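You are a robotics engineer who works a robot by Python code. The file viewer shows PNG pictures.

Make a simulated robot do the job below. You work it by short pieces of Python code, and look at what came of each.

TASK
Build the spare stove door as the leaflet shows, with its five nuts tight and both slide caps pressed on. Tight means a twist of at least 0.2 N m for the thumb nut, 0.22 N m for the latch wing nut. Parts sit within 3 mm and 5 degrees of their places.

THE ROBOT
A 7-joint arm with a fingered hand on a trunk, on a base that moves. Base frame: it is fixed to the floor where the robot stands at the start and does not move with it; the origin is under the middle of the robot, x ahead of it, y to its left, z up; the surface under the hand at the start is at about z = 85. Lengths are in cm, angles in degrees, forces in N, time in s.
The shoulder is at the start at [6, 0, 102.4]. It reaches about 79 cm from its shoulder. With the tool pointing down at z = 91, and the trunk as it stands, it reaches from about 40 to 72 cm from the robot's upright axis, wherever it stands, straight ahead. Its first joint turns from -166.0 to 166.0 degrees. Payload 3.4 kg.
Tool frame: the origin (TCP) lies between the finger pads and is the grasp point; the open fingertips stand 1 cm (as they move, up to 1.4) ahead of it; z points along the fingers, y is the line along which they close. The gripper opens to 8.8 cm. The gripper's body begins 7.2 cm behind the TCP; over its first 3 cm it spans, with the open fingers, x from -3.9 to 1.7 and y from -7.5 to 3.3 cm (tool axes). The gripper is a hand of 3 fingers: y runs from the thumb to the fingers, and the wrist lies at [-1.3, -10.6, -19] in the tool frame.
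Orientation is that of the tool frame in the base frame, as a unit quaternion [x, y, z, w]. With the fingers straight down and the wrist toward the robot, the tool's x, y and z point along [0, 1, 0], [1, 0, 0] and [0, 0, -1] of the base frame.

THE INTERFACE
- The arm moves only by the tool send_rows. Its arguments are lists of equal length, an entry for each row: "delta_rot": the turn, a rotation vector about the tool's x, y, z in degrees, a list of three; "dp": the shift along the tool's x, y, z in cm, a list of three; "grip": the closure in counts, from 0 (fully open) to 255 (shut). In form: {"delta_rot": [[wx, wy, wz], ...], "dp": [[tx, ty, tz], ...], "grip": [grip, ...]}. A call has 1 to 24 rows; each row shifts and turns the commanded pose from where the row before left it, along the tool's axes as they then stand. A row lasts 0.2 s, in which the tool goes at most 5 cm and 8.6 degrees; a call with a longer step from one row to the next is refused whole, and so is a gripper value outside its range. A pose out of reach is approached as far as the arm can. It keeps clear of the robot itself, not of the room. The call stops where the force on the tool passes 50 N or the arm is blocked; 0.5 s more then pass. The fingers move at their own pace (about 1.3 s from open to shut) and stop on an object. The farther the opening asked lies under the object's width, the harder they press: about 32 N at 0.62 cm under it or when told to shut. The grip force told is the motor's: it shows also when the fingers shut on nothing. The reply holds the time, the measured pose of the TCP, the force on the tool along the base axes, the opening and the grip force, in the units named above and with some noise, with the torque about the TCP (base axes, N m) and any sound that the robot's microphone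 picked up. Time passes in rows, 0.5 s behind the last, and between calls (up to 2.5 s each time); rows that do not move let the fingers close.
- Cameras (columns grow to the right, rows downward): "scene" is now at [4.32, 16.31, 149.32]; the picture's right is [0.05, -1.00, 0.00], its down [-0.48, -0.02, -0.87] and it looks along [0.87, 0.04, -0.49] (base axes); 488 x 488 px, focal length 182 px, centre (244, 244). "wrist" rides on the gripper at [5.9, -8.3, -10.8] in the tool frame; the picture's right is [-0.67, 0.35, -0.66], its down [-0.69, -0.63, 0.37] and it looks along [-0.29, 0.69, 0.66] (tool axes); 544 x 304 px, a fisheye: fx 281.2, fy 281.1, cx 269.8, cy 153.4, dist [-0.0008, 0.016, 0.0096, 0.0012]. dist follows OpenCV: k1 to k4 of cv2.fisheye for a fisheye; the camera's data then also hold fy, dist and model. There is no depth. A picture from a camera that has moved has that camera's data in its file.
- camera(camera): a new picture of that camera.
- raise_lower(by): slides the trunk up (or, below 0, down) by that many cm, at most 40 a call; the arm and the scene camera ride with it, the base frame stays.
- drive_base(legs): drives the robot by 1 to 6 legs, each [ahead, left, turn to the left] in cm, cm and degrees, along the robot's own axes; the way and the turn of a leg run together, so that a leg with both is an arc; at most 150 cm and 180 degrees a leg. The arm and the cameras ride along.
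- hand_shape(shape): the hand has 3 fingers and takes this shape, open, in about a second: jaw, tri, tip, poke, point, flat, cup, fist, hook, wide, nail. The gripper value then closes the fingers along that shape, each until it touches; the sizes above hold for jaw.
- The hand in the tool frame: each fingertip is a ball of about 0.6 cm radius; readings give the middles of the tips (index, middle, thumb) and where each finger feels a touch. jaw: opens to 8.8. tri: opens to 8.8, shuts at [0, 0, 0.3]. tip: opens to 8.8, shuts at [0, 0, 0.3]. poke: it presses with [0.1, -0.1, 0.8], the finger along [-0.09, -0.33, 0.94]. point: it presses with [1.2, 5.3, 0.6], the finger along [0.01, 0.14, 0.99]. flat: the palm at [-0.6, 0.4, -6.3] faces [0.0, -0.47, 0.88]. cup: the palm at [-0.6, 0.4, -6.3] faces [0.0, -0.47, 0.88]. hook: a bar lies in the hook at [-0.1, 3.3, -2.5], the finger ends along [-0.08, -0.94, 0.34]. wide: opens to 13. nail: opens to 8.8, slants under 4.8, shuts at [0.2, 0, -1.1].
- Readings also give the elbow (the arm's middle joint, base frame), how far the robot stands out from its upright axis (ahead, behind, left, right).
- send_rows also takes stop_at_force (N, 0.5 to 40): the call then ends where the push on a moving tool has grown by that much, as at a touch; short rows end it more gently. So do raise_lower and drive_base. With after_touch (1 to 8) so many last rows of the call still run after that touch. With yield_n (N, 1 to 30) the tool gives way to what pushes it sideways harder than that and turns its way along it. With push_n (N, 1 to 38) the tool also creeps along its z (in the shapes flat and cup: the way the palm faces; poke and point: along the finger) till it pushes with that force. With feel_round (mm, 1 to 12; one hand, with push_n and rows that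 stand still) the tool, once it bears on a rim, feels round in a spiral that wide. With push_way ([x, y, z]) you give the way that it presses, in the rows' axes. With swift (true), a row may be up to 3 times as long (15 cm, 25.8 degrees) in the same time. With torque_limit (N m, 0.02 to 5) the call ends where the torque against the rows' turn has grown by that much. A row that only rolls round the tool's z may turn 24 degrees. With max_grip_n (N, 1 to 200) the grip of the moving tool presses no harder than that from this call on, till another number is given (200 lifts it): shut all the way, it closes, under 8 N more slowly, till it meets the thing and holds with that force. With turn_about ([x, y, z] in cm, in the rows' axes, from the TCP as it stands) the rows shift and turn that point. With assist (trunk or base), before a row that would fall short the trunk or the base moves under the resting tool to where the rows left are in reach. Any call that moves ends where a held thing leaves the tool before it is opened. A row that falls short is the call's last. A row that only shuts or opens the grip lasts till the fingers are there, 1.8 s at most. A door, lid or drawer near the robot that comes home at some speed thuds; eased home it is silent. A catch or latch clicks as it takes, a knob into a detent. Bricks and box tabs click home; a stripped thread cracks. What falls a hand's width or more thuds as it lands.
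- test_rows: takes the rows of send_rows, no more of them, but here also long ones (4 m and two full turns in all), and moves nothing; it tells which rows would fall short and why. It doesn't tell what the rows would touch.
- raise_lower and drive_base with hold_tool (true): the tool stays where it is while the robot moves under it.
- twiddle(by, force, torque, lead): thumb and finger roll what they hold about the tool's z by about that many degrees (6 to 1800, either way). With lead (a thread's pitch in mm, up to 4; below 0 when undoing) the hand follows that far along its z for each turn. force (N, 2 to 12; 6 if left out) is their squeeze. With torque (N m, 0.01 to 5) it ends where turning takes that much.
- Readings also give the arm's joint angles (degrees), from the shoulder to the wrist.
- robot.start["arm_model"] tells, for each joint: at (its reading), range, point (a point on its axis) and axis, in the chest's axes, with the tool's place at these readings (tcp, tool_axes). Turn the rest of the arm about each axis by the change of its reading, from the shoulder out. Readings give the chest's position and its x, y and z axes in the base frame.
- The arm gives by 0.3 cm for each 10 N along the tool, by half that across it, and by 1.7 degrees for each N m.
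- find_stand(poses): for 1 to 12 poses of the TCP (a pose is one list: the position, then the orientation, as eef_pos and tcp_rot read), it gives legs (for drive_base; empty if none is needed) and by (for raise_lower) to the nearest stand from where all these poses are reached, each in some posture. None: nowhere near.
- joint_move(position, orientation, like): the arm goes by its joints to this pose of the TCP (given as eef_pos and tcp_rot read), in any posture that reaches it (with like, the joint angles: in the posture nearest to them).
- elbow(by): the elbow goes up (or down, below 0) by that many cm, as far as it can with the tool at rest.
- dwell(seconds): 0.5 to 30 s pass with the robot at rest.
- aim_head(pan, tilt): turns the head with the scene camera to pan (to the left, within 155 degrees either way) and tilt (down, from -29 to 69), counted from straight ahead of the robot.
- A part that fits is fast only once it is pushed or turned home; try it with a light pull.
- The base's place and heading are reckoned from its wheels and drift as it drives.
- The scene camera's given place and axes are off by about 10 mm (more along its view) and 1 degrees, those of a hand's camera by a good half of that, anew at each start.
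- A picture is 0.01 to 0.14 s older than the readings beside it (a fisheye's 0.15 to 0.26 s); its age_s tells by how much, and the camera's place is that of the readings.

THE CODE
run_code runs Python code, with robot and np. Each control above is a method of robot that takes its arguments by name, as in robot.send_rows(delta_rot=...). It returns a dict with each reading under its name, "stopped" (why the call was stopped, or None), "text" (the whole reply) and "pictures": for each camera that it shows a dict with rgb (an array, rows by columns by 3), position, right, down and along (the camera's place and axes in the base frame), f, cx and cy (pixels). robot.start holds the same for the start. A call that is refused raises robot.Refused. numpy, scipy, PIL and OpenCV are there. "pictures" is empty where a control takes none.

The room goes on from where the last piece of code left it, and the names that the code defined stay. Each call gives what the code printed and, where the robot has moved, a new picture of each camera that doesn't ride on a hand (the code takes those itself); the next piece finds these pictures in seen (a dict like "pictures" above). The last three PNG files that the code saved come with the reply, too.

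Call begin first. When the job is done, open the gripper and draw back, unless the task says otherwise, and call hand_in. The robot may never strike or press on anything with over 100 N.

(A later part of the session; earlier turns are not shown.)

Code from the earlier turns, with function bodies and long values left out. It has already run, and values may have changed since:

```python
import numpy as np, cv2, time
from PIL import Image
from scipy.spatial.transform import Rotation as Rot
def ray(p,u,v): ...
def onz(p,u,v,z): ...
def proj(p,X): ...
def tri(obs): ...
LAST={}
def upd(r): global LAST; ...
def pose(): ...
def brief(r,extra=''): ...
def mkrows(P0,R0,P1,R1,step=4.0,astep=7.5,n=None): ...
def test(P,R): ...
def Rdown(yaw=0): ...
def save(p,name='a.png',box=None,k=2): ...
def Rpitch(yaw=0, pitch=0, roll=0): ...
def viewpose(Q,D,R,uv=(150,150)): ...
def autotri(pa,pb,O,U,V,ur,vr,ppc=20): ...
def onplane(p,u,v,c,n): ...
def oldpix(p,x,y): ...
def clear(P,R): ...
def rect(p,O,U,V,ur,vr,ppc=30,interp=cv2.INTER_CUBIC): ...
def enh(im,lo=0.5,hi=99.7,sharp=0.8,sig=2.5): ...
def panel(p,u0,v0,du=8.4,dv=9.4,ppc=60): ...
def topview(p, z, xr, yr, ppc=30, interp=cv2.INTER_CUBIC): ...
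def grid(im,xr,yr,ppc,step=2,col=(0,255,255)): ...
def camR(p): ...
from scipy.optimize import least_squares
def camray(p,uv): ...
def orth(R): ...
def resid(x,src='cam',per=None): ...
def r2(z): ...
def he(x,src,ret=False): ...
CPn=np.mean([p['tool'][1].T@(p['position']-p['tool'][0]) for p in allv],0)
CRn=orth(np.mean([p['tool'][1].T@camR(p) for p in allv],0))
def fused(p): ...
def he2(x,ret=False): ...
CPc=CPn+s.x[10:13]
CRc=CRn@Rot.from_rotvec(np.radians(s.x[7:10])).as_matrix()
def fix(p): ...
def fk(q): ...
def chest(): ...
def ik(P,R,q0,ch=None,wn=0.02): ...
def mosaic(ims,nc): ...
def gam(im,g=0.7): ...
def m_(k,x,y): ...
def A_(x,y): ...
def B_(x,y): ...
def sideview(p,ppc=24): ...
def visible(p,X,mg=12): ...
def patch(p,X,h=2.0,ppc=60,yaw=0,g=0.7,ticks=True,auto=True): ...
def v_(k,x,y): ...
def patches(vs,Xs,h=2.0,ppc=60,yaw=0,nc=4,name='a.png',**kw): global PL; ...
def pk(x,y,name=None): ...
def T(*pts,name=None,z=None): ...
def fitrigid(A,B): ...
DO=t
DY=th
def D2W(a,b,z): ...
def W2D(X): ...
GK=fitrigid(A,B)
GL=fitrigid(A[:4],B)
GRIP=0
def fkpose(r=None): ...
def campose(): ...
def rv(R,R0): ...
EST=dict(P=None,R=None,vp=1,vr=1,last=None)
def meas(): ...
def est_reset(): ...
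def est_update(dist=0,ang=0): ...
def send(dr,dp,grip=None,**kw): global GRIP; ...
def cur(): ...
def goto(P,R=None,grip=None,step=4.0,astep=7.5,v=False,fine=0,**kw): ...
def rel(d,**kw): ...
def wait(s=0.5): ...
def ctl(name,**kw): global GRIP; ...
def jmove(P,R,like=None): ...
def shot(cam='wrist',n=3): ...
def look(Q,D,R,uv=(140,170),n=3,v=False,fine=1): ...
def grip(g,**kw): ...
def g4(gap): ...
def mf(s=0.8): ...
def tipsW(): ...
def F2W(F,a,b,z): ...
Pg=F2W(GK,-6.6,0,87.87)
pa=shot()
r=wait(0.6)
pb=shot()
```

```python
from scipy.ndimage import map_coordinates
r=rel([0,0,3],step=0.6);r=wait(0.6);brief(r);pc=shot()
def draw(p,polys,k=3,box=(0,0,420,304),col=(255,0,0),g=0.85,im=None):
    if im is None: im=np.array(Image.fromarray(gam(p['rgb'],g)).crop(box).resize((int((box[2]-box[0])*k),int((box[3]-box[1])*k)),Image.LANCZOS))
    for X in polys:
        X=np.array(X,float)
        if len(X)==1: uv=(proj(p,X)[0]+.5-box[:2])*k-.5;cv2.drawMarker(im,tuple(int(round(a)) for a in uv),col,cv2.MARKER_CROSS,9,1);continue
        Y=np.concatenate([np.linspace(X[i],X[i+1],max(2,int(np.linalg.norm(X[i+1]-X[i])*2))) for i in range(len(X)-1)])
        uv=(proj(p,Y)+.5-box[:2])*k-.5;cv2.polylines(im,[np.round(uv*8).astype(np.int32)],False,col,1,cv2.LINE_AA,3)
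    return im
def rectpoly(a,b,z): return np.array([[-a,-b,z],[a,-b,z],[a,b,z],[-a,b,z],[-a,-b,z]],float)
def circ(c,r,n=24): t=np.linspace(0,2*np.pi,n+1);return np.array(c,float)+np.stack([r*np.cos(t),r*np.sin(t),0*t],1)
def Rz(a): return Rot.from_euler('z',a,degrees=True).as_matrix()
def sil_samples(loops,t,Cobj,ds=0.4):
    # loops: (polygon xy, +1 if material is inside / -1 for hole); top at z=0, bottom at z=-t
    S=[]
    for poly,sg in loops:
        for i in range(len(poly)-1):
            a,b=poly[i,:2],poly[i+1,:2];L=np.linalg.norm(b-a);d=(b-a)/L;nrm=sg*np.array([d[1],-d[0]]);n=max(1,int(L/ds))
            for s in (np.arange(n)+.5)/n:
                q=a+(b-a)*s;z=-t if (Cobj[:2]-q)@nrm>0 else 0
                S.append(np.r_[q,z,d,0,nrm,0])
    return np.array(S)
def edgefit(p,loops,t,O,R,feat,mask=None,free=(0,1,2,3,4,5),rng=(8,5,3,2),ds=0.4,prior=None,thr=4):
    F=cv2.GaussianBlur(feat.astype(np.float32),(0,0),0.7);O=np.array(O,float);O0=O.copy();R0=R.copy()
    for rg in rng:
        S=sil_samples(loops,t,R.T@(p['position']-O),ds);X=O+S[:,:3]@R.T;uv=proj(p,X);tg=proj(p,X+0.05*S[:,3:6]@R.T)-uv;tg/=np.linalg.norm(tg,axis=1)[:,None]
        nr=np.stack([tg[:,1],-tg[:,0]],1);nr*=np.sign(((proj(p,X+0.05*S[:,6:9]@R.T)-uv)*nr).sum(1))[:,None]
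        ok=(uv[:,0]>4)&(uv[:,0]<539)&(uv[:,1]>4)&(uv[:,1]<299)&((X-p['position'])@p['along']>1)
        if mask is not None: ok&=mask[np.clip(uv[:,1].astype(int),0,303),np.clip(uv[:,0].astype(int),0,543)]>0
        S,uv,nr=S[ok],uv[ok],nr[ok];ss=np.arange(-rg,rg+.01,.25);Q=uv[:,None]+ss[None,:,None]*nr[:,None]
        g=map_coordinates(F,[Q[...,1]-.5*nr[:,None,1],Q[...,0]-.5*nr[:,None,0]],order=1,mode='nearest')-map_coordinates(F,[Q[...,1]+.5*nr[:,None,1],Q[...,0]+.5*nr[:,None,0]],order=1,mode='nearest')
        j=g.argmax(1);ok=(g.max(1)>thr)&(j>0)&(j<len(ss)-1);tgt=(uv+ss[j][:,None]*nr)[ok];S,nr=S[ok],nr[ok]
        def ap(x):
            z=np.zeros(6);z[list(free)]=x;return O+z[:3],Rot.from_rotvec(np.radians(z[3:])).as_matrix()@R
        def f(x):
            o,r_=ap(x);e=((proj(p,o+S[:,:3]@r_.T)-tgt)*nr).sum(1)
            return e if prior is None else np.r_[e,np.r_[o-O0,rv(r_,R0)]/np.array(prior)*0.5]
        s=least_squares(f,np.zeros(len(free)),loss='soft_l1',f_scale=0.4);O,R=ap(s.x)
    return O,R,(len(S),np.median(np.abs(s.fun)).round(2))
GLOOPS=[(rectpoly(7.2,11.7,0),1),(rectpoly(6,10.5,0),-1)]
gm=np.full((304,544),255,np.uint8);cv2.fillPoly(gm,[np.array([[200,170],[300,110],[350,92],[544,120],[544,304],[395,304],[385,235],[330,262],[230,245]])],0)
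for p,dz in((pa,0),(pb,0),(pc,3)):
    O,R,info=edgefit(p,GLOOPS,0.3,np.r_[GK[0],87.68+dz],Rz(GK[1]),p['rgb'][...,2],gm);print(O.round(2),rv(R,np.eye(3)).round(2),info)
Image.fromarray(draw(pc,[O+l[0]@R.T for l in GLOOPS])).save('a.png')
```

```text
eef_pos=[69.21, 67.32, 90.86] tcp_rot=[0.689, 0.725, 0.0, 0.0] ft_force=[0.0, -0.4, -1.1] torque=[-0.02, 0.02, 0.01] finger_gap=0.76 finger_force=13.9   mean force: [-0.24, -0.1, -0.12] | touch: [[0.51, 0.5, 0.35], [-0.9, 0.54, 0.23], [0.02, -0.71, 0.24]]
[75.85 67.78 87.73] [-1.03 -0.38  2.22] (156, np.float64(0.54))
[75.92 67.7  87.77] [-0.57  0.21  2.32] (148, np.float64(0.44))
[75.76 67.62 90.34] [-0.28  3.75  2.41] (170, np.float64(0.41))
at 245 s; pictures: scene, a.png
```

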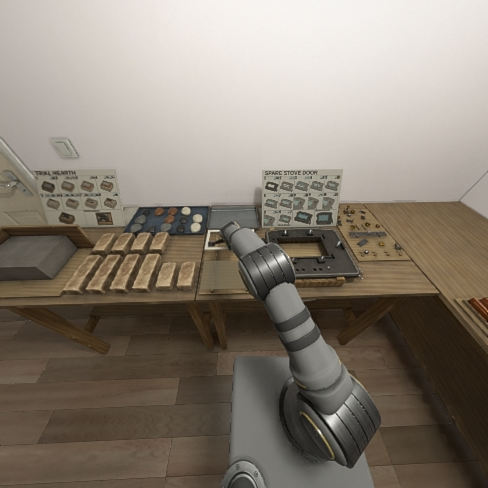

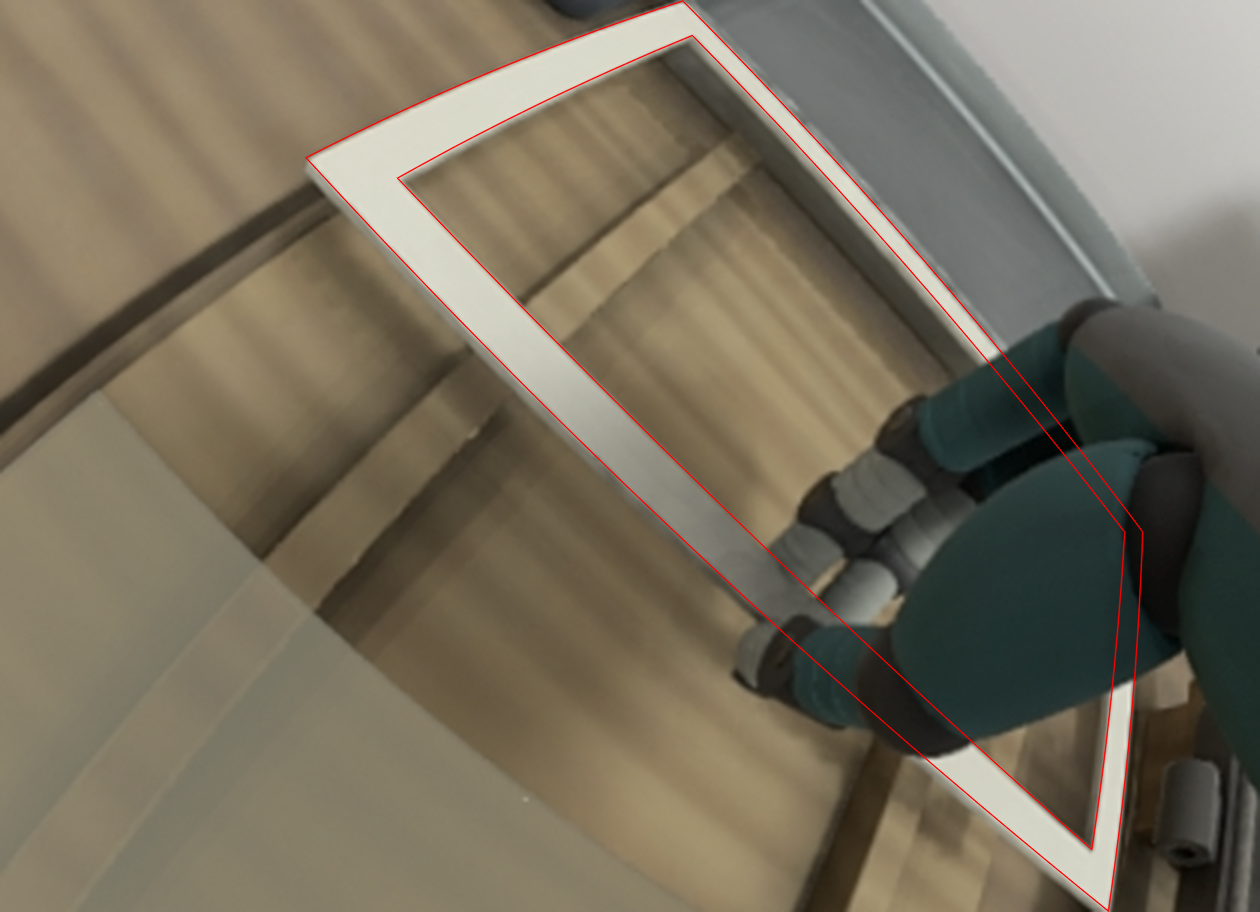

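```python
for p,dz in((pa,0),(pb,0),(pc,3)):
    O,R,info=edgefit(p,GLOOPS,0.0,np.r_[GK[0],87.68+dz],Rz(GK[1]),p['rgb'][...,2],gm);print(O.round(2),rv(R,np.eye(3)).round(2),info)
def inhand(p,O,R): return p['R'].T@(O-p['P']),p['R'].T@R
def toolfor(H,O,R): Rt=R@H[1].T;return O-Rt@H[0],Rt
H=inhand(pc,O,R)
r=goto(*toolfor(H,np.r_[GK[0],99.],Rz(2.9)),step=1.5,astep=2)
r=goto(*toolfor(H,np.r_[DO,98.],Rz(DY)),step=2,fine=1);r=wait(0.5);brief(r)
pd=shot();O,R,info=edgefit(pd,GLOOPS,0,pd['P']+pd['R']@H[0],pd['R']@H[1],pd['rgb'][...,2],gm,rng=(12,8,4,2));print(O.round(2),rv(R,np.eye(3)).round(2),info,DO,DY)
H=inhand(pd,O,R)
DOORP=lambda:[np.array([D2W(*q) for q in rectpoly(6,10.5,92.1)])]+[circ(D2W(a,b,94.65),0.25) for a in(-8.4,8.4) for b in(-6,6)]
im=draw(pd,[O+l[0]@R.T for l in GLOOPS]);Image.fromarray(draw(pd,DOORP(),col=(0,255,0),im=im)).save('a.png')
```

```text
[75.59 67.59 87.78] [0.05 0.02 2.9 ] (195, np.float64(0.24))
[75.68 67.56 87.81] [0.02 0.21 2.71] (195, np.float64(0.24))
[75.66 67.5  90.37] [0.36 4.15 2.69] (185, np.float64(0.2))
 eef_pos=[63.04, 34.58, 98.09] tcp_rot=[0.686, 0.727, 0.022, 0.031] ft_force=[-0.1, 0.3, 0.2] torque=[0.01, 0.02, -0.04] finger_gap=0.83 finger_force=13.7   mean force: [0.09, 0.44, -0.49] | touch: [[0.52, 0.5, 0.28], [-0.78, 0.5, 0.31], [0.12, -0.75, 0.32]]
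[69.59 34.78 97.91] [0.31 1.01 2.47] (202, np.float64(0.24)) [69.59   34.7925] 2.9595804106810046
at 253 s; pictures: scene, a.png
```

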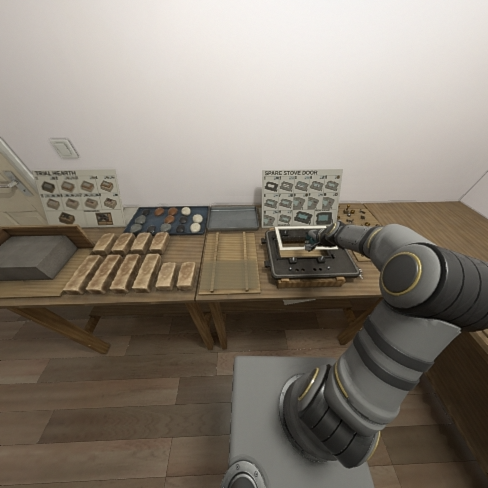

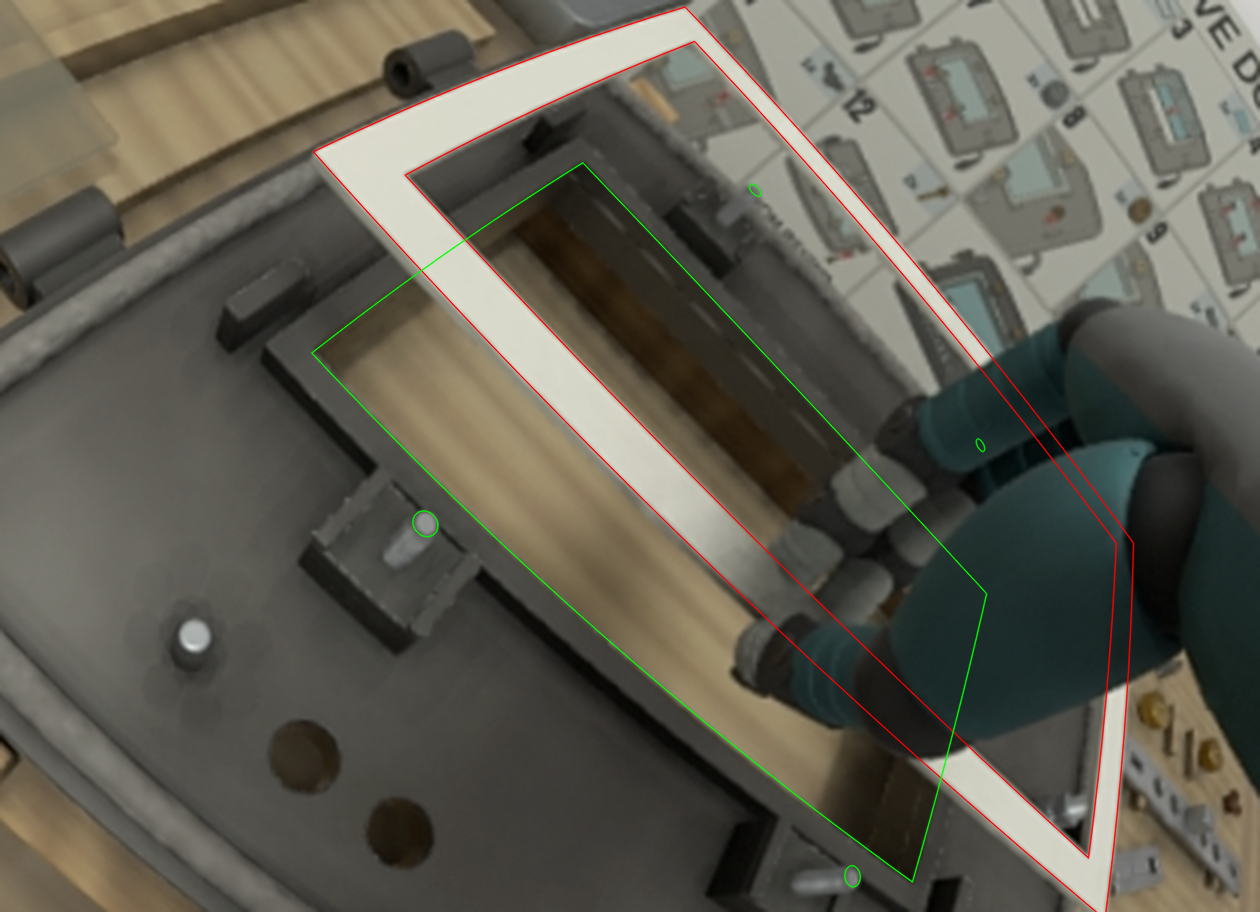

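```python
def gfit(p,H,rng=(6,4,2,2)):
    lin=(p['rgb'][...,2]/255.)**2.2*255
    L=[(rectpoly(7.2+GB,11.7+GB,0),1),(rectpoly(6-GB,10.5-GB,0),-1)]
    return edgefit(p,L,0,p['P']+p['R']@H[0],p['R']@H[1],lin,gm,rng=rng)
for GB in(0,0.02,0.04):
    O,R,info=gfit(pa,inhand(pa,np.r_[GK[0],87.68],Rz(GK[1])));print(GB,O.round(2),rv(R,np.eye(3)).round(2),info,GK[:2])
GB=0.02
O,R,info=gfit(pd,H);H=inhand(pd,O,R)
r=goto(*toolfor(H,np.r_[DO,94.],Rz(DY)),step=1,fine=1);r=wait(0.5);brief(r)
pd=shot();O,R,info=gfit(pd,H);print(O.round(2),rv(R,np.eye(3)).round(2),info,DO,DY);H=inhand(pd,O,R)
im=draw(pd,[O+l[0]@R.T for l in GLOOPS]);Image.fromarray(draw(pd,DOORP(),col=(0,255,0),im=im)).save('a.png')
```

```text
0 [75.6  67.6  87.77] [-0.01 -0.    2.89] (196, np.float64(0.24)) (array([75.7475, 67.6525]), np.float64(2.903981411895423))
0.02 [75.63 67.62 87.76] [-0.17 -0.11  2.8 ] (194, np.float64(0.26)) (array([75.7475, 67.6525]), np.float64(2.903981411895423))
0.04 [75.66 67.65 87.74] [-0.3  -0.19  2.7 ] (194, np.float64(0.5)) (array([75.7475, 67.6525]), np.float64(2.903981411895423))
 eef_pos=[62.99, 34.49, 94.19] tcp_rot=[0.683, 0.73, 0.029, 0.032] ft_force=[-0.6, 0.6, 0.2] torque=[0.03, 0.03, 0.03] finger_gap=0.76 finger_force=13.5   mean force: [0.02, 0.29, 0.12] | touch: [[0.53, 0.48, 0.3], [-0.8, 0.52, 0.32], [-0.07, -0.7, 0.19]]
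[69.57 34.84 94.02] [-0.21 -0.19  3.44] (203, np.float64(0.26)) [69.59   34.7925] 2.9595804106810046
at 256 s; pictures: scene, a.png
```

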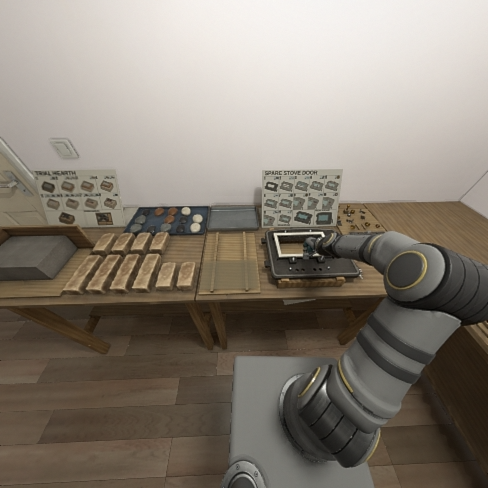

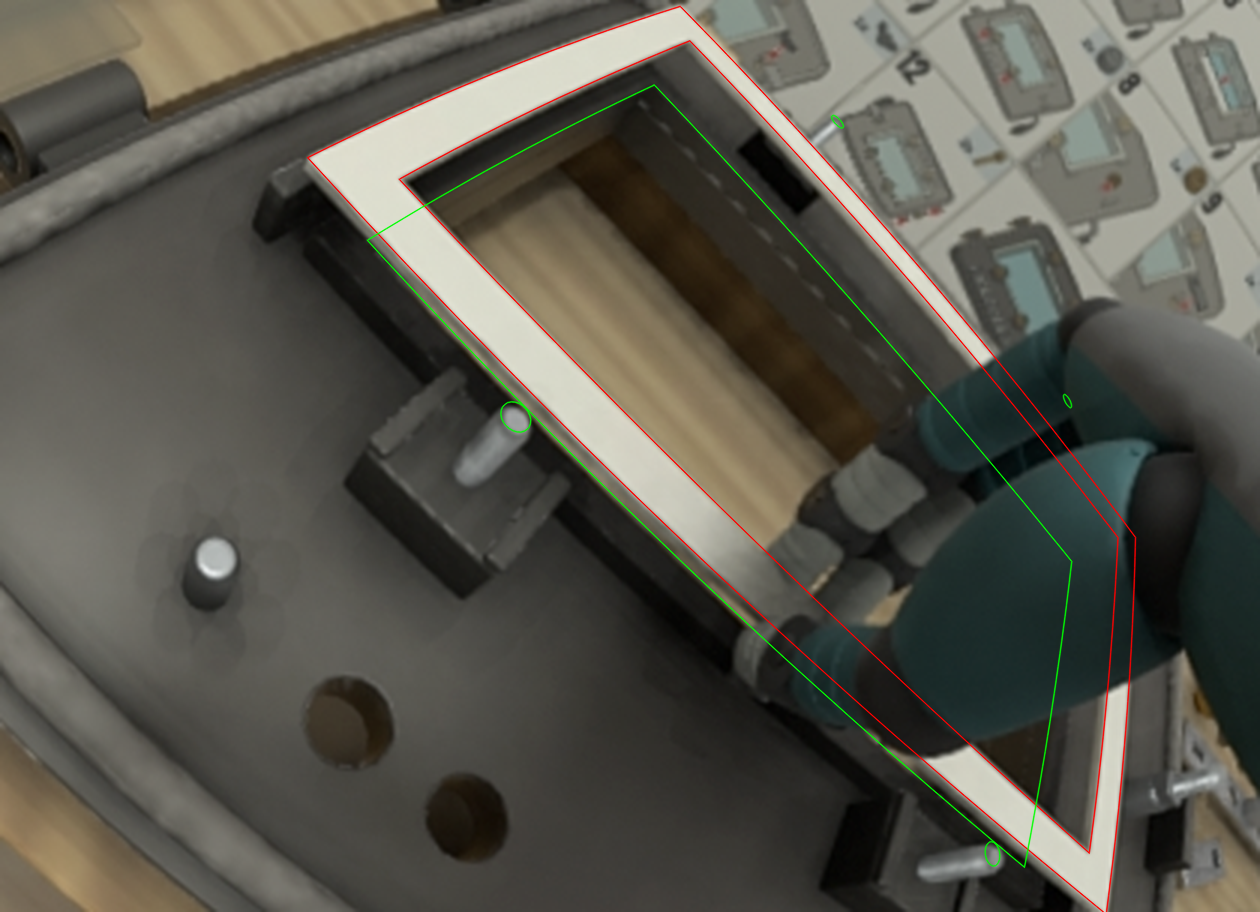

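```python
GB=0.0
tg=DO+np.array([-0.07,-0.03])
for z in(93.45,93.35,92.9,92.55):
    r=goto(*toolfor(H,np.r_[tg,z],Rz(DY)),step=0.15,stop_at_force=2.5);r=wait(0.5)
    pd=shot();O,R,info=gfit(pd,H);print(z,W2D(O),rv(R,Rz(DY)).round(2),info,r['mean force'],r['torque'])
    if z>93: H=inhand(pd,O,R)
im=draw(pd,[O+l[0]@R.T for l in GLOOPS]);Image.fromarray(draw(pd,[],col=(0,255,0))).save('a.png')
```

```text
93.45 [-1.100e-01 -3.000e-02  9.347e+01] [0.11 0.07 0.08] (204, np.float64(0.23)) [-0.18, 0.06, -0.54] [0.01, 0.01, -0.02]
93.35 [-7.000e-02 -2.000e-02  9.336e+01] [-0.   -0.01  0.03] (203, np.float64(0.24)) [-0.04, -0.38, -0.18] [0.05, 0.04, -0.01]
92.9 [-8.000e-02 -9.000e-02  9.292e+01] [ 0.2  -0.2  -0.56] (202, np.float64(0.23)) [-0.34, 0.27, -0.34] [-0.01, 0.02, 0.04]
92.55 [-8.000e-02 -8.000e-02  9.259e+01] [-0.38 -0.45 -0.46] (192, np.float64(0.23)) [0.73, 0.07, 0.4] [0.01, 0.01, 0.03]
at 262 s; pictures: scene, a.png
```

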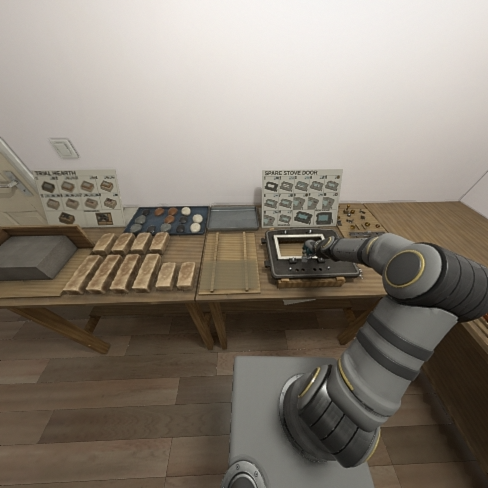

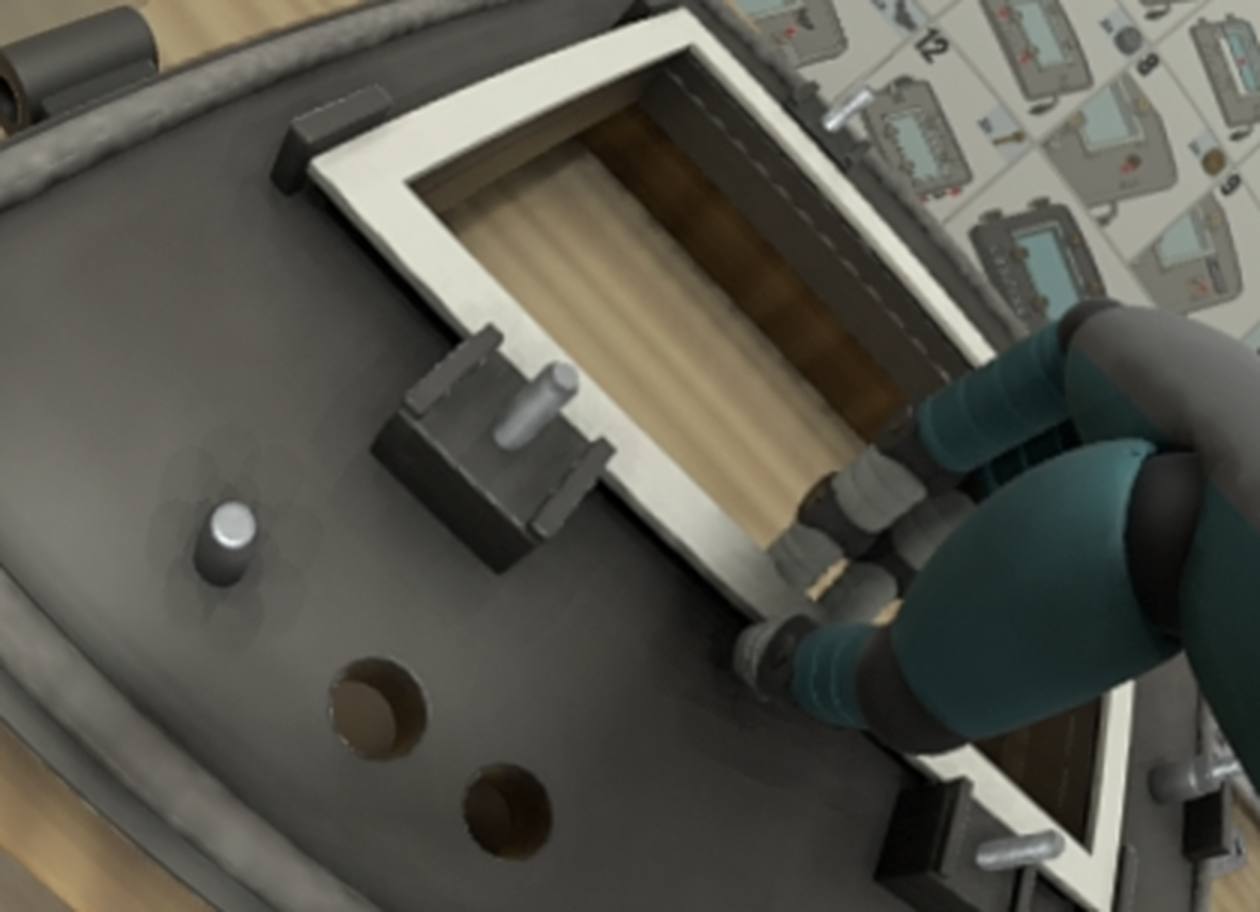

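```python
np.set_printoptions(suppress=True,precision=3)
r=rel([0,0,-0.12],step=0.06,stop_at_force=2);print(mf())
r=grip(195);r=wait(0.3);brief(r)
r=rel([0,0,6],step=1)
V=[look(D2W(-2,4,92),27,Rpitch(10,-3),(130,170)),look(D2W(0,-5,92),27,Rpitch(-25,-3),(130,170))]
for p in V:
    O,R,info=gfit(p,inhand(p,np.r_[DO,92.4],Rz(DY)));print(W2D(O),rv(R,Rz(DY)).round(2),info)
Image.fromarray(mosaic([patch(p,D2W(0,0,92.4),(11,15),28,DY,ticks=False,auto=False) for p in V],2)).save('a.png')
```

```text
[ 0.97 -0.13  1.14]
Traceback (most recent call last):
  File "code44", line 4, in <module>
    r=grip(195);r=wait(0.3);brief(r)
                  ~~~~^^^^^
  File "code38", line 41, in wait
    return upd(robot.dwell(seconds=s))
               ~~~~~~~~~~~^^^^^^^^^^^
Refused: 0.3 is not a number from 0.5 to 30
at 265 s; pictures: scene
```

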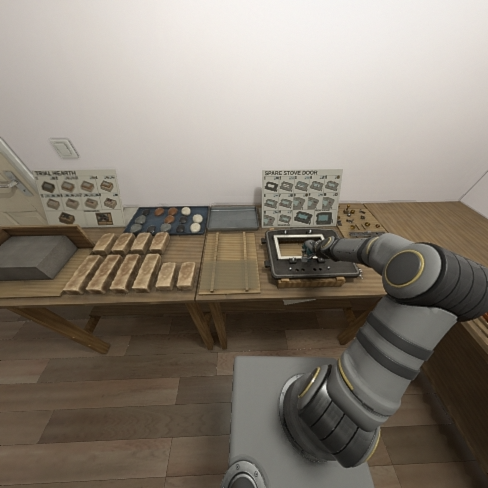

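```python
r=wait(0.5);brief(r)
r=rel([0,0,6],step=1)
V=[look(D2W(-2,4,92),27,Rpitch(10,-3),(130,170)),look(D2W(0,-5,92),27,Rpitch(-25,-3),(130,170))]
for p in V:
    O,R,info=gfit(p,inhand(p,np.r_[DO,92.4],Rz(DY)));print(W2D(O),rv(R,Rz(DY)).round(2),info)
Image.fromarray(mosaic([patch(p,D2W(0,0,92.4),(11,15),28,DY,ticks=False,auto=False) for p in V],2)).save('a.png')
```

```text
eef_pos=[62.97, 34.45, 92.61] tcp_rot=[0.685, 0.727, 0.029, 0.032] ft_force=[0.0, -0.6, 3.1] torque=[0.0, 0.08, 0.01] finger_gap=2.15 finger_force=0.1   mean force: [0.41, -0.65, 2.75] | touch: [-, -, [0.3, -2.18, 1.0]]
[ 0.   -0.05 92.47] [-0.15 -0.06 -0.25] (255, np.float64(0.22))
[-0.03 -0.08 92.38] [ 0.18 -0.48  0.06] (256, np.float64(0.25))
at 274 s; pictures: scene, a.png
```

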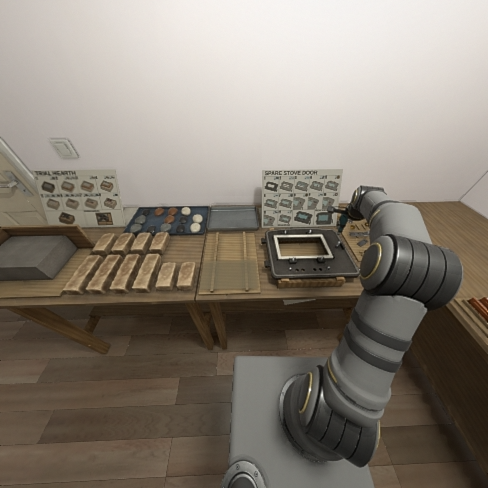

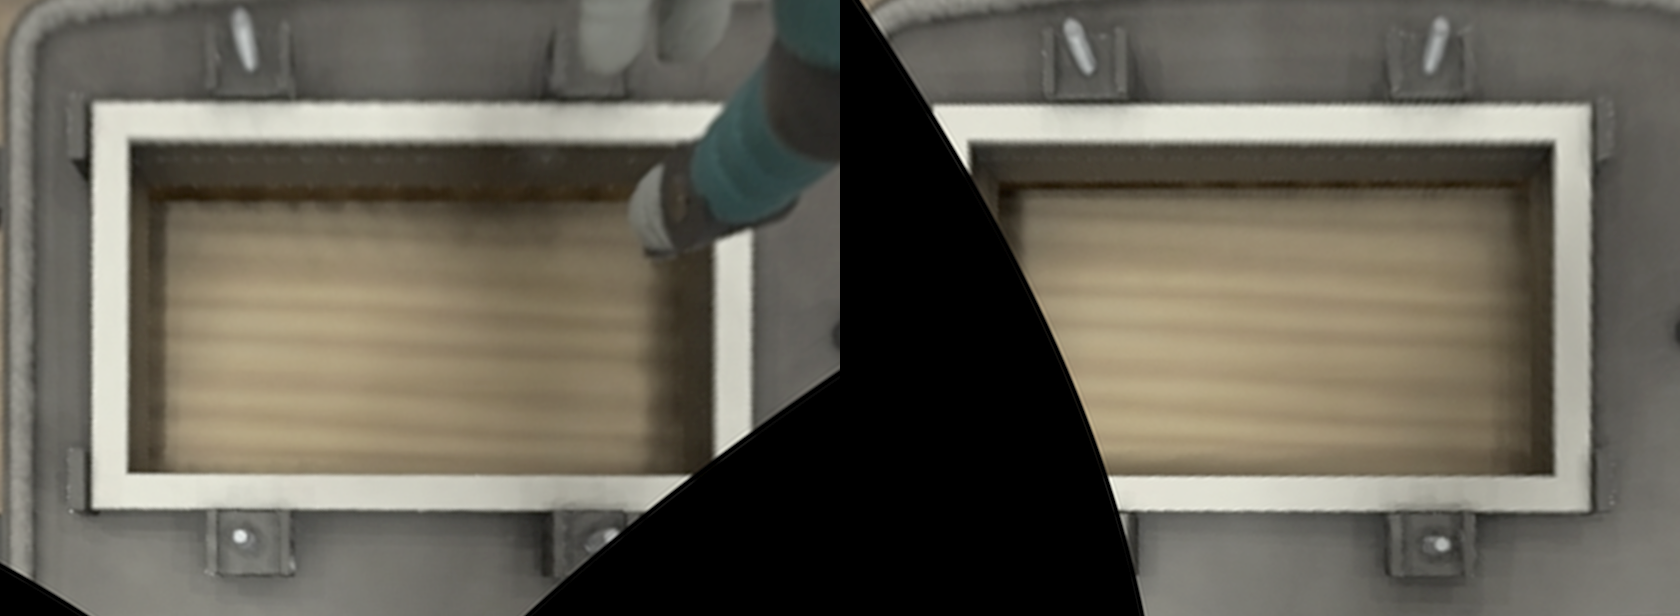

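```python
def Rth(th,yaw=2.9): return Rpitch(yaw,90-th)
Pin=F2W(GL,-7.2+1.15+0.47,0,88.22);print(Pin)
q=LAST['joint angles']
for P,th in [([55,60,105],60),(Pin+[-6,-0.3,6],25),(Pin+[-5,-0.25,0],25),(Pin,25),(F2W(GL,7.2-12.9*np.cos(.785),0,96.7),45),(F2W(GL,7.2,0,100.5),90),(D2W(6,0,108),90),(D2W(6-12.9*.866,0,99),30),(D2W(6-12.9,0,93.5),28)]:
    q,e1,e2=ik(P,Rth(th),q);_,_,pts,_=fk(q);c_,Rc_=chest();print(np.round(P,1),th,q.round(0),round(e1,2),'elbow',(c_+pts[3]).round(0),'wrist',(c_+pts[5]).round(0))
print(LAST['joint angles'],cur()[0])
```

```text
[51.67  66.461 88.22 ]
[ 55  60 105] 60 [  5.  -5.  36. 139.  55. -30. -37.] 0.0 elbow [ 15.  46. 136.] wrist [ 36.  58. 116.]
[45.7 66.2 94.2] 25 [ -49.   50.   11.  137.   54. -113.    0.] 0.0 elbow [ 28.  61. 124.] wrist [24. 64. 93.]
[46.7 66.2 88.2] 25 [ -52.   64.    6.  127.   54. -113.    6.] 0.0 elbow [ 29.  64. 118.] wrist [25. 64. 87.]
[51.7 66.5 88.2] 25 [ -50.   64.    1.  122.   48. -106.    3.] 0.0 elbow [ 30.  63. 118.] wrist [30. 64. 87.]
[55.3 66.6 96.7] 45 [-44.  28.   0. 133.  45. -68. -14.] 0.0 elbow [ 25.  55. 131.] wrist [ 35.  64. 103.]
[ 64.4  67.1 100.5] 90 [   9.   40.   52.   87.  111.  -47. -114.] 0.0 elbow [ 33.  44. 128.] wrist [ 54.  65. 119.]
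[ 75.6  35.1 108. ] 90 [  41.   74.   99.   50.   91.  -70. -170.] 0.15 elbow [ 35.  31. 117.] wrist [ 65.  34. 127.]
[64.4 34.5 99. ] 30 [ 99. 116.  79. 125. -30. -24. -90.] 0.0 elbow [14. 21. 97.] wrist [43. 32. 99.]
[62.7 34.4 93.5] 28 [103. 116.  67. 122. -63. -26. -62.] 0.0 elbow [12. 21. 97.] wrist [41. 32. 93.]
[25.5, 27.3, 4.7, 80.1, -6.0, 38.9, 6.7] [ 65.629  24.133 105.535]
at 274 s; pictures: none, as the robot has not moved
```

```python
r=goto([62,40,112],Rdown(0))
r=ctl('drive_base',legs=[[-7.5,20,0],[0,0,2.8]]);print(r['robot x, y, heading'],r['eef_pos'])
r=ctl('raise_lower',by=-8);print(r['chest position'],r['eef_pos'],r['joint angles'])
V=[look((53,58,87.6),27,Rpitch(-5,-3),(120,190)),look((53,74,87.6),27,Rpitch(15,-3),(120,190)),look((60,68,87.6),29,Rpitch(3,0),(130,170))]
print(patches(V,[F2W(GL,a,b,87.8) for a,b in[(-7.2,-11.7),(-7.2,11.7),(7.2,-11.7),(7.2,11.7)]],h=2.0,ppc=60,yaw=2.9,nc=3,name='a.png',g=1));print(LAST['joint angles'])
```

```text
[0.6, 64.12, 2.9] [54.88, 62.69, 112.01]
[0.74, 63.95, 101.54] [54.85, 62.57, 104.07] [23.5, 7.4, 16.6, 96.3, 4.1, 39.7, -10.2]
[[0], [1], [0, 2, 1], [1, 2]]
[21.6, 14.3, 13.5, 89.9, 3.9, 39.8, -11.7]
at 288 s; pictures: scene, a.png
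```

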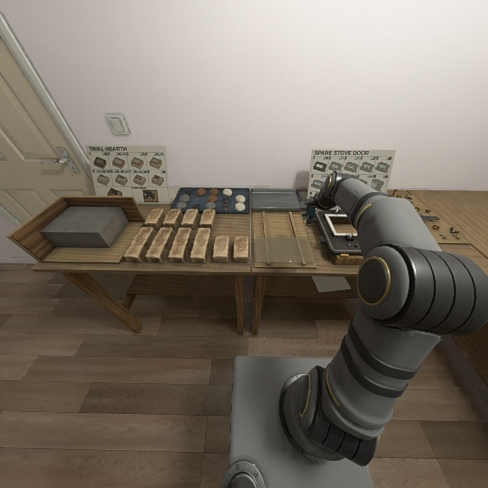

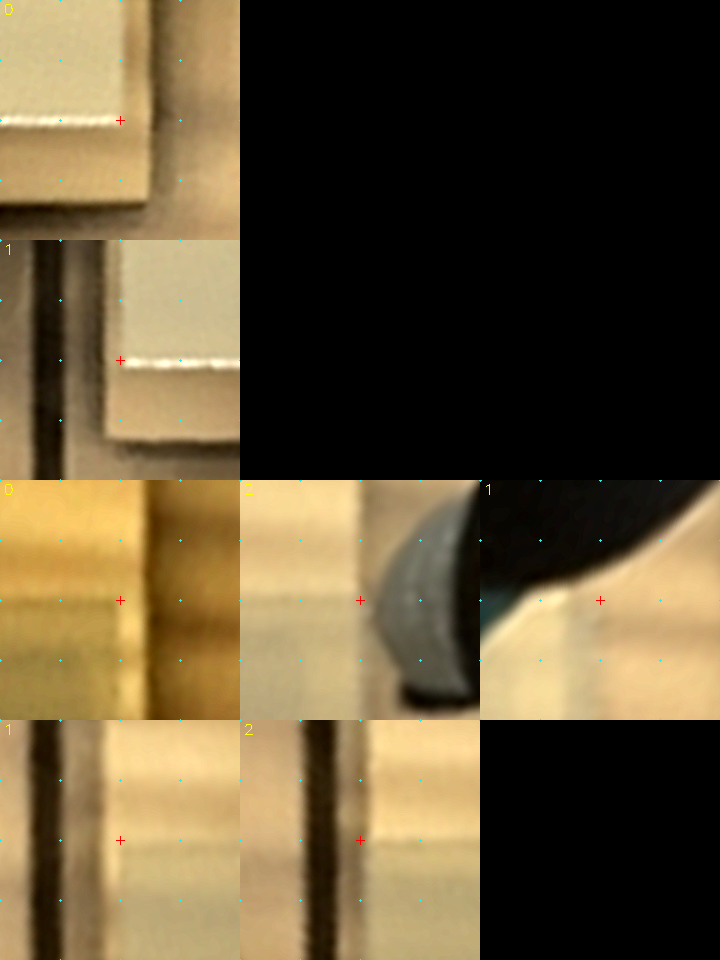

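```python
P1=Pin+[-4,-0.2,10]
q,e1,e2=ik(P1,Rth(25),[0,20,0,130,0,-80,0]);print(q.round(0),e1)
r=jmove(P1,Rth(25),q)
r=grip(205);print(r['finger_gap'],r['fingertips'])
r=goto(Pin+[-4,-0.2,0],Rth(25),step=1.5,stop_at_force=5);r=goto(Pin+[-4,-0.2,0],fine=1);r=wait(0.5);brief(r);print(r['joint angles'],r['elbow'],tipsW())
p=shot();gp=[np.array([F2W(GL,*q) for q in rectpoly(7.2,11.7,z)]) for z in(87.8,87.4)]
Image.fromarray(draw(p,gp+[[t] for t in tipsW()])).save('a.png')
```

```text
[ 28.  29.  20. 145. -15. -99.  -8.] 3.0489706167319746
Traceback (most recent call last):
  File "code48", line 4, in <module>
    r=jmove(P1,Rth(25),q)
  File "code38", line 50, in jmove
    r=ctl('joint_move',position=[float(x) for x in P],orientation=Rot.from_matrix(R).as_quat().tolist(),**kw);brief(r,'jm');print(r['joint angles']);return r
  File "code38", line 44, in ctl
    r=upd(getattr(robot,name)(**kw))
          ~~~~~~~~~~~~~~~~~~~^^^^^^
Refused: it found no way there; nothing moved
at 288 s; pictures: scene
```

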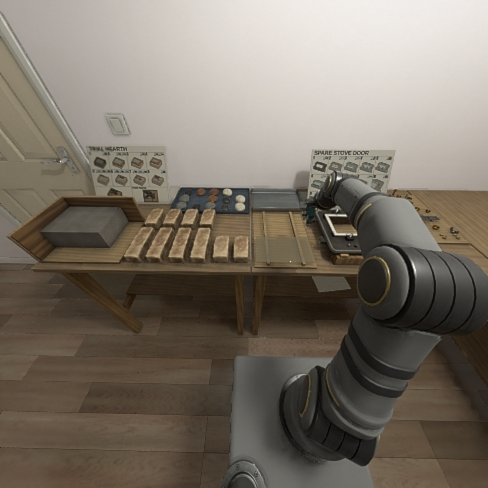

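```python
r=rel([0,0,3]);r=ctl('drive_base',legs=[[-12,1,0]]);print(r['robot x, y, heading'],r['eef_pos'])
q=[0,20,0,130,0,-80,0]
for P,th in [(P1,25),(Pin+[-4,-0.2,0],25),(Pin,25),(F2W(GL,7.2-12.9*np.cos(.785),0,96.7),45),(F2W(GL,7.2-12.9*np.cos(1.22),0,99.5),70),(F2W(GL,7.2-12.9*np.cos(1.4),0,100.5),80)]:
    q,e1,e2=ik(P,Rth(th),q);_,_,pts,_=fk(q);c_,Rc_=chest();print(np.round(P,1),th,q.round(0),round(e1,2),'elbow',(c_+Rc_@pts[3]).round(0),'wrist',(c_+Rc_@pts[5]).round(0))
```

```text
[-11.3, 64.25, 2.7] [45.52, 61.17, 105.9]
[47.7 66.3 98.2] 25 [  2.  27.  -2. 128.  -4. -77.   3.] 0.0 elbow [ 10.  65. 123.] wrist [26. 64. 97.]
[47.7 66.3 88.2] 25 [  3.  48.  -2. 121.  -3. -91.   2.] 0.0 elbow [ 16.  65. 116.] wrist [26. 64. 87.]
[51.7 66.5 88.2] 25 [  3.  51.  -1. 111.  -3. -84.   2.] 0.0 elbow [ 17.  65. 115.] wrist [30. 64. 87.]
[55.3 66.6 96.7] 45 [  2.  29.  -1. 107.  -6. -38.   5.] 0.0 elbow [ 10.  65. 123.] wrist [ 34.  64. 103.]
[60.  66.9 99.5] 70 [ 7. 37.  7. 72. -3. 14. -1.] 0.0 elbow [ 13.  64. 120.] wrist [ 44.  65. 114.]
[ 62.2  67.  100.5] 80 [ 5. 52.  6. 40. -4. 41. -1.] 0.0 elbow [ 17.  64. 115.] wrist [ 49.  65. 117.]
at 290 s; pictures: scene
```

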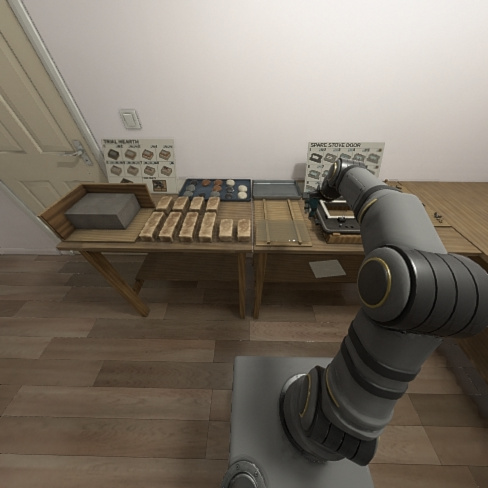

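```python
q,e1,e2=ik(P1,Rth(25),[0,20,0,130,0,-80,0])
r=jmove(P1,Rth(25),q)
r=grip(205);print(r['finger_gap'],r['fingertips'])
r=goto(Pin+[-4,-0.2,0],Rth(25),step=1.5,stop_at_force=5);r=goto(Pin+[-4,-0.2,0],fine=1);r=wait(0.5);brief(r);print(r['joint angles'],r['elbow'],tipsW())
p=shot();gp=[np.array([F2W(GL,*q) for q in rectpoly(7.2,11.7,z)]) for z in(87.8,87.4)]
Image.fromarray(np.vstack([draw(p,[],k=2.5),draw(p,gp+[[t] for t in tipsW()],k=2.5)])).save('a.png')
```

```text
jm eef_pos=[47.69, 66.26, 98.19] tcp_rot=[0.58, 0.612, 0.39, 0.37] ft_force=[-0.3, -0.1, -0.4] torque=[-0.02, 0.03, 0.03] finger_gap=2.1 finger_force=0.0   
[3.7, 27.0, -0.6, 127.7, -4.3, -76.9, 2.2]
1.8 [[0.5, 1.23, 0.32], [-0.84, 1.39, 0.25], [0.02, -1.29, 0.15]]
 eef_pos=[47.72, 66.31, 88.37] tcp_rot=[0.582, 0.609, 0.389, 0.372] ft_force=[0.0, -0.8, 0.1] torque=[0.05, 0.01, 0.0] finger_gap=1.96 finger_force=0.0   mean force: [-0.02, -0.22, 0.06]
[3.7, 48.1, -0.2, 120.4, -3.4, -90.7, 0.8] [16.76, 64.3, 116.29] [[48.53 66.81 89.38]
 [48.65 65.39 89.39]
 [47.31 66.29 86.76]]
at 300 s; pictures: scene, a.png
```

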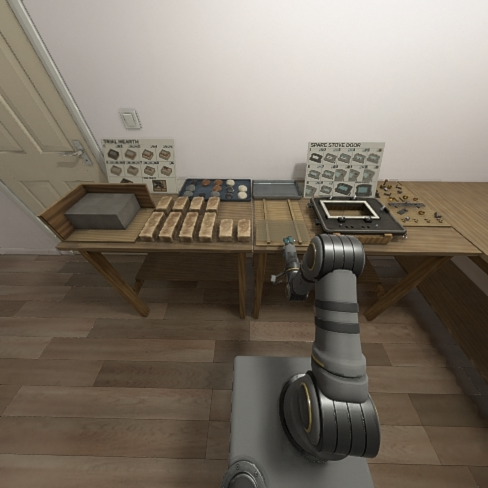

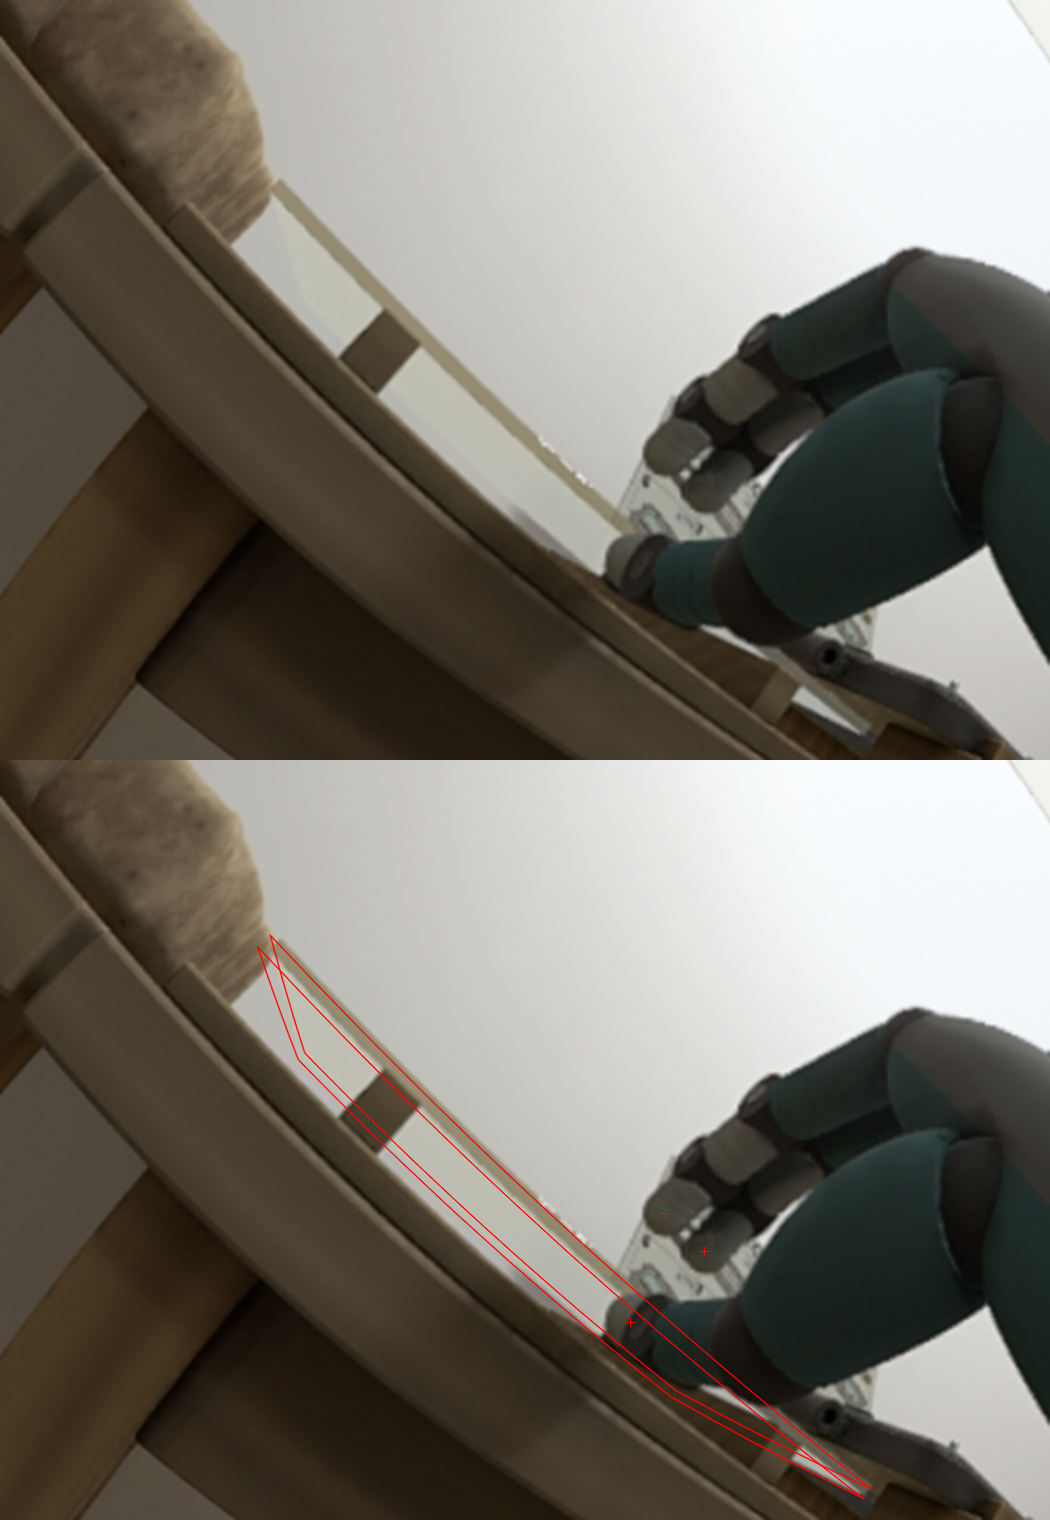

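```python
print(cur()[0],meas()[0])
r=goto(Pin+[-2,-0.1,-0.08],step=0.3,stop_at_force=2);print(mf(),tipsW())
r=goto(Pin+[0,0,-0.08],step=0.2,stop_at_force=2);r=wait(0.6);brief(r);print(tipsW())
p=shot();gp=[np.array([F2W(GL,*q) for q in rectpoly(7.2,11.7,z)]) for z in(87.9,87.5)]
Image.fromarray(np.vstack([draw(p,[],k=2.5),draw(p,gp+[[t] for t in tipsW()],k=2.5)])).save('a.png')
```

```text
[47.671 66.274 88.226] [47.68  66.309 88.259]
[-0.36 -0.03  0.23] [[50.55 66.89 89.29]
 [50.66 65.48 89.31]
 [49.32 66.38 86.68]]
 eef_pos=[51.53, 66.46, 88.15] tcp_rot=[0.582, 0.61, 0.39, 0.372] ft_force=[0.5, 0.4, 0.7] torque=[0.03, 0.03, -0.01] finger_gap=1.73 finger_force=0.0   mean force: [-0.32, 0.47, 0.59] | touch: [-, -, [0.06, -3.01, -1.08]]
[[52.52 66.99 89.29]
 [52.63 65.57 89.3 ]
 [51.26 66.48 86.7 ]]
at 306 s; pictures: scene, a.png
```

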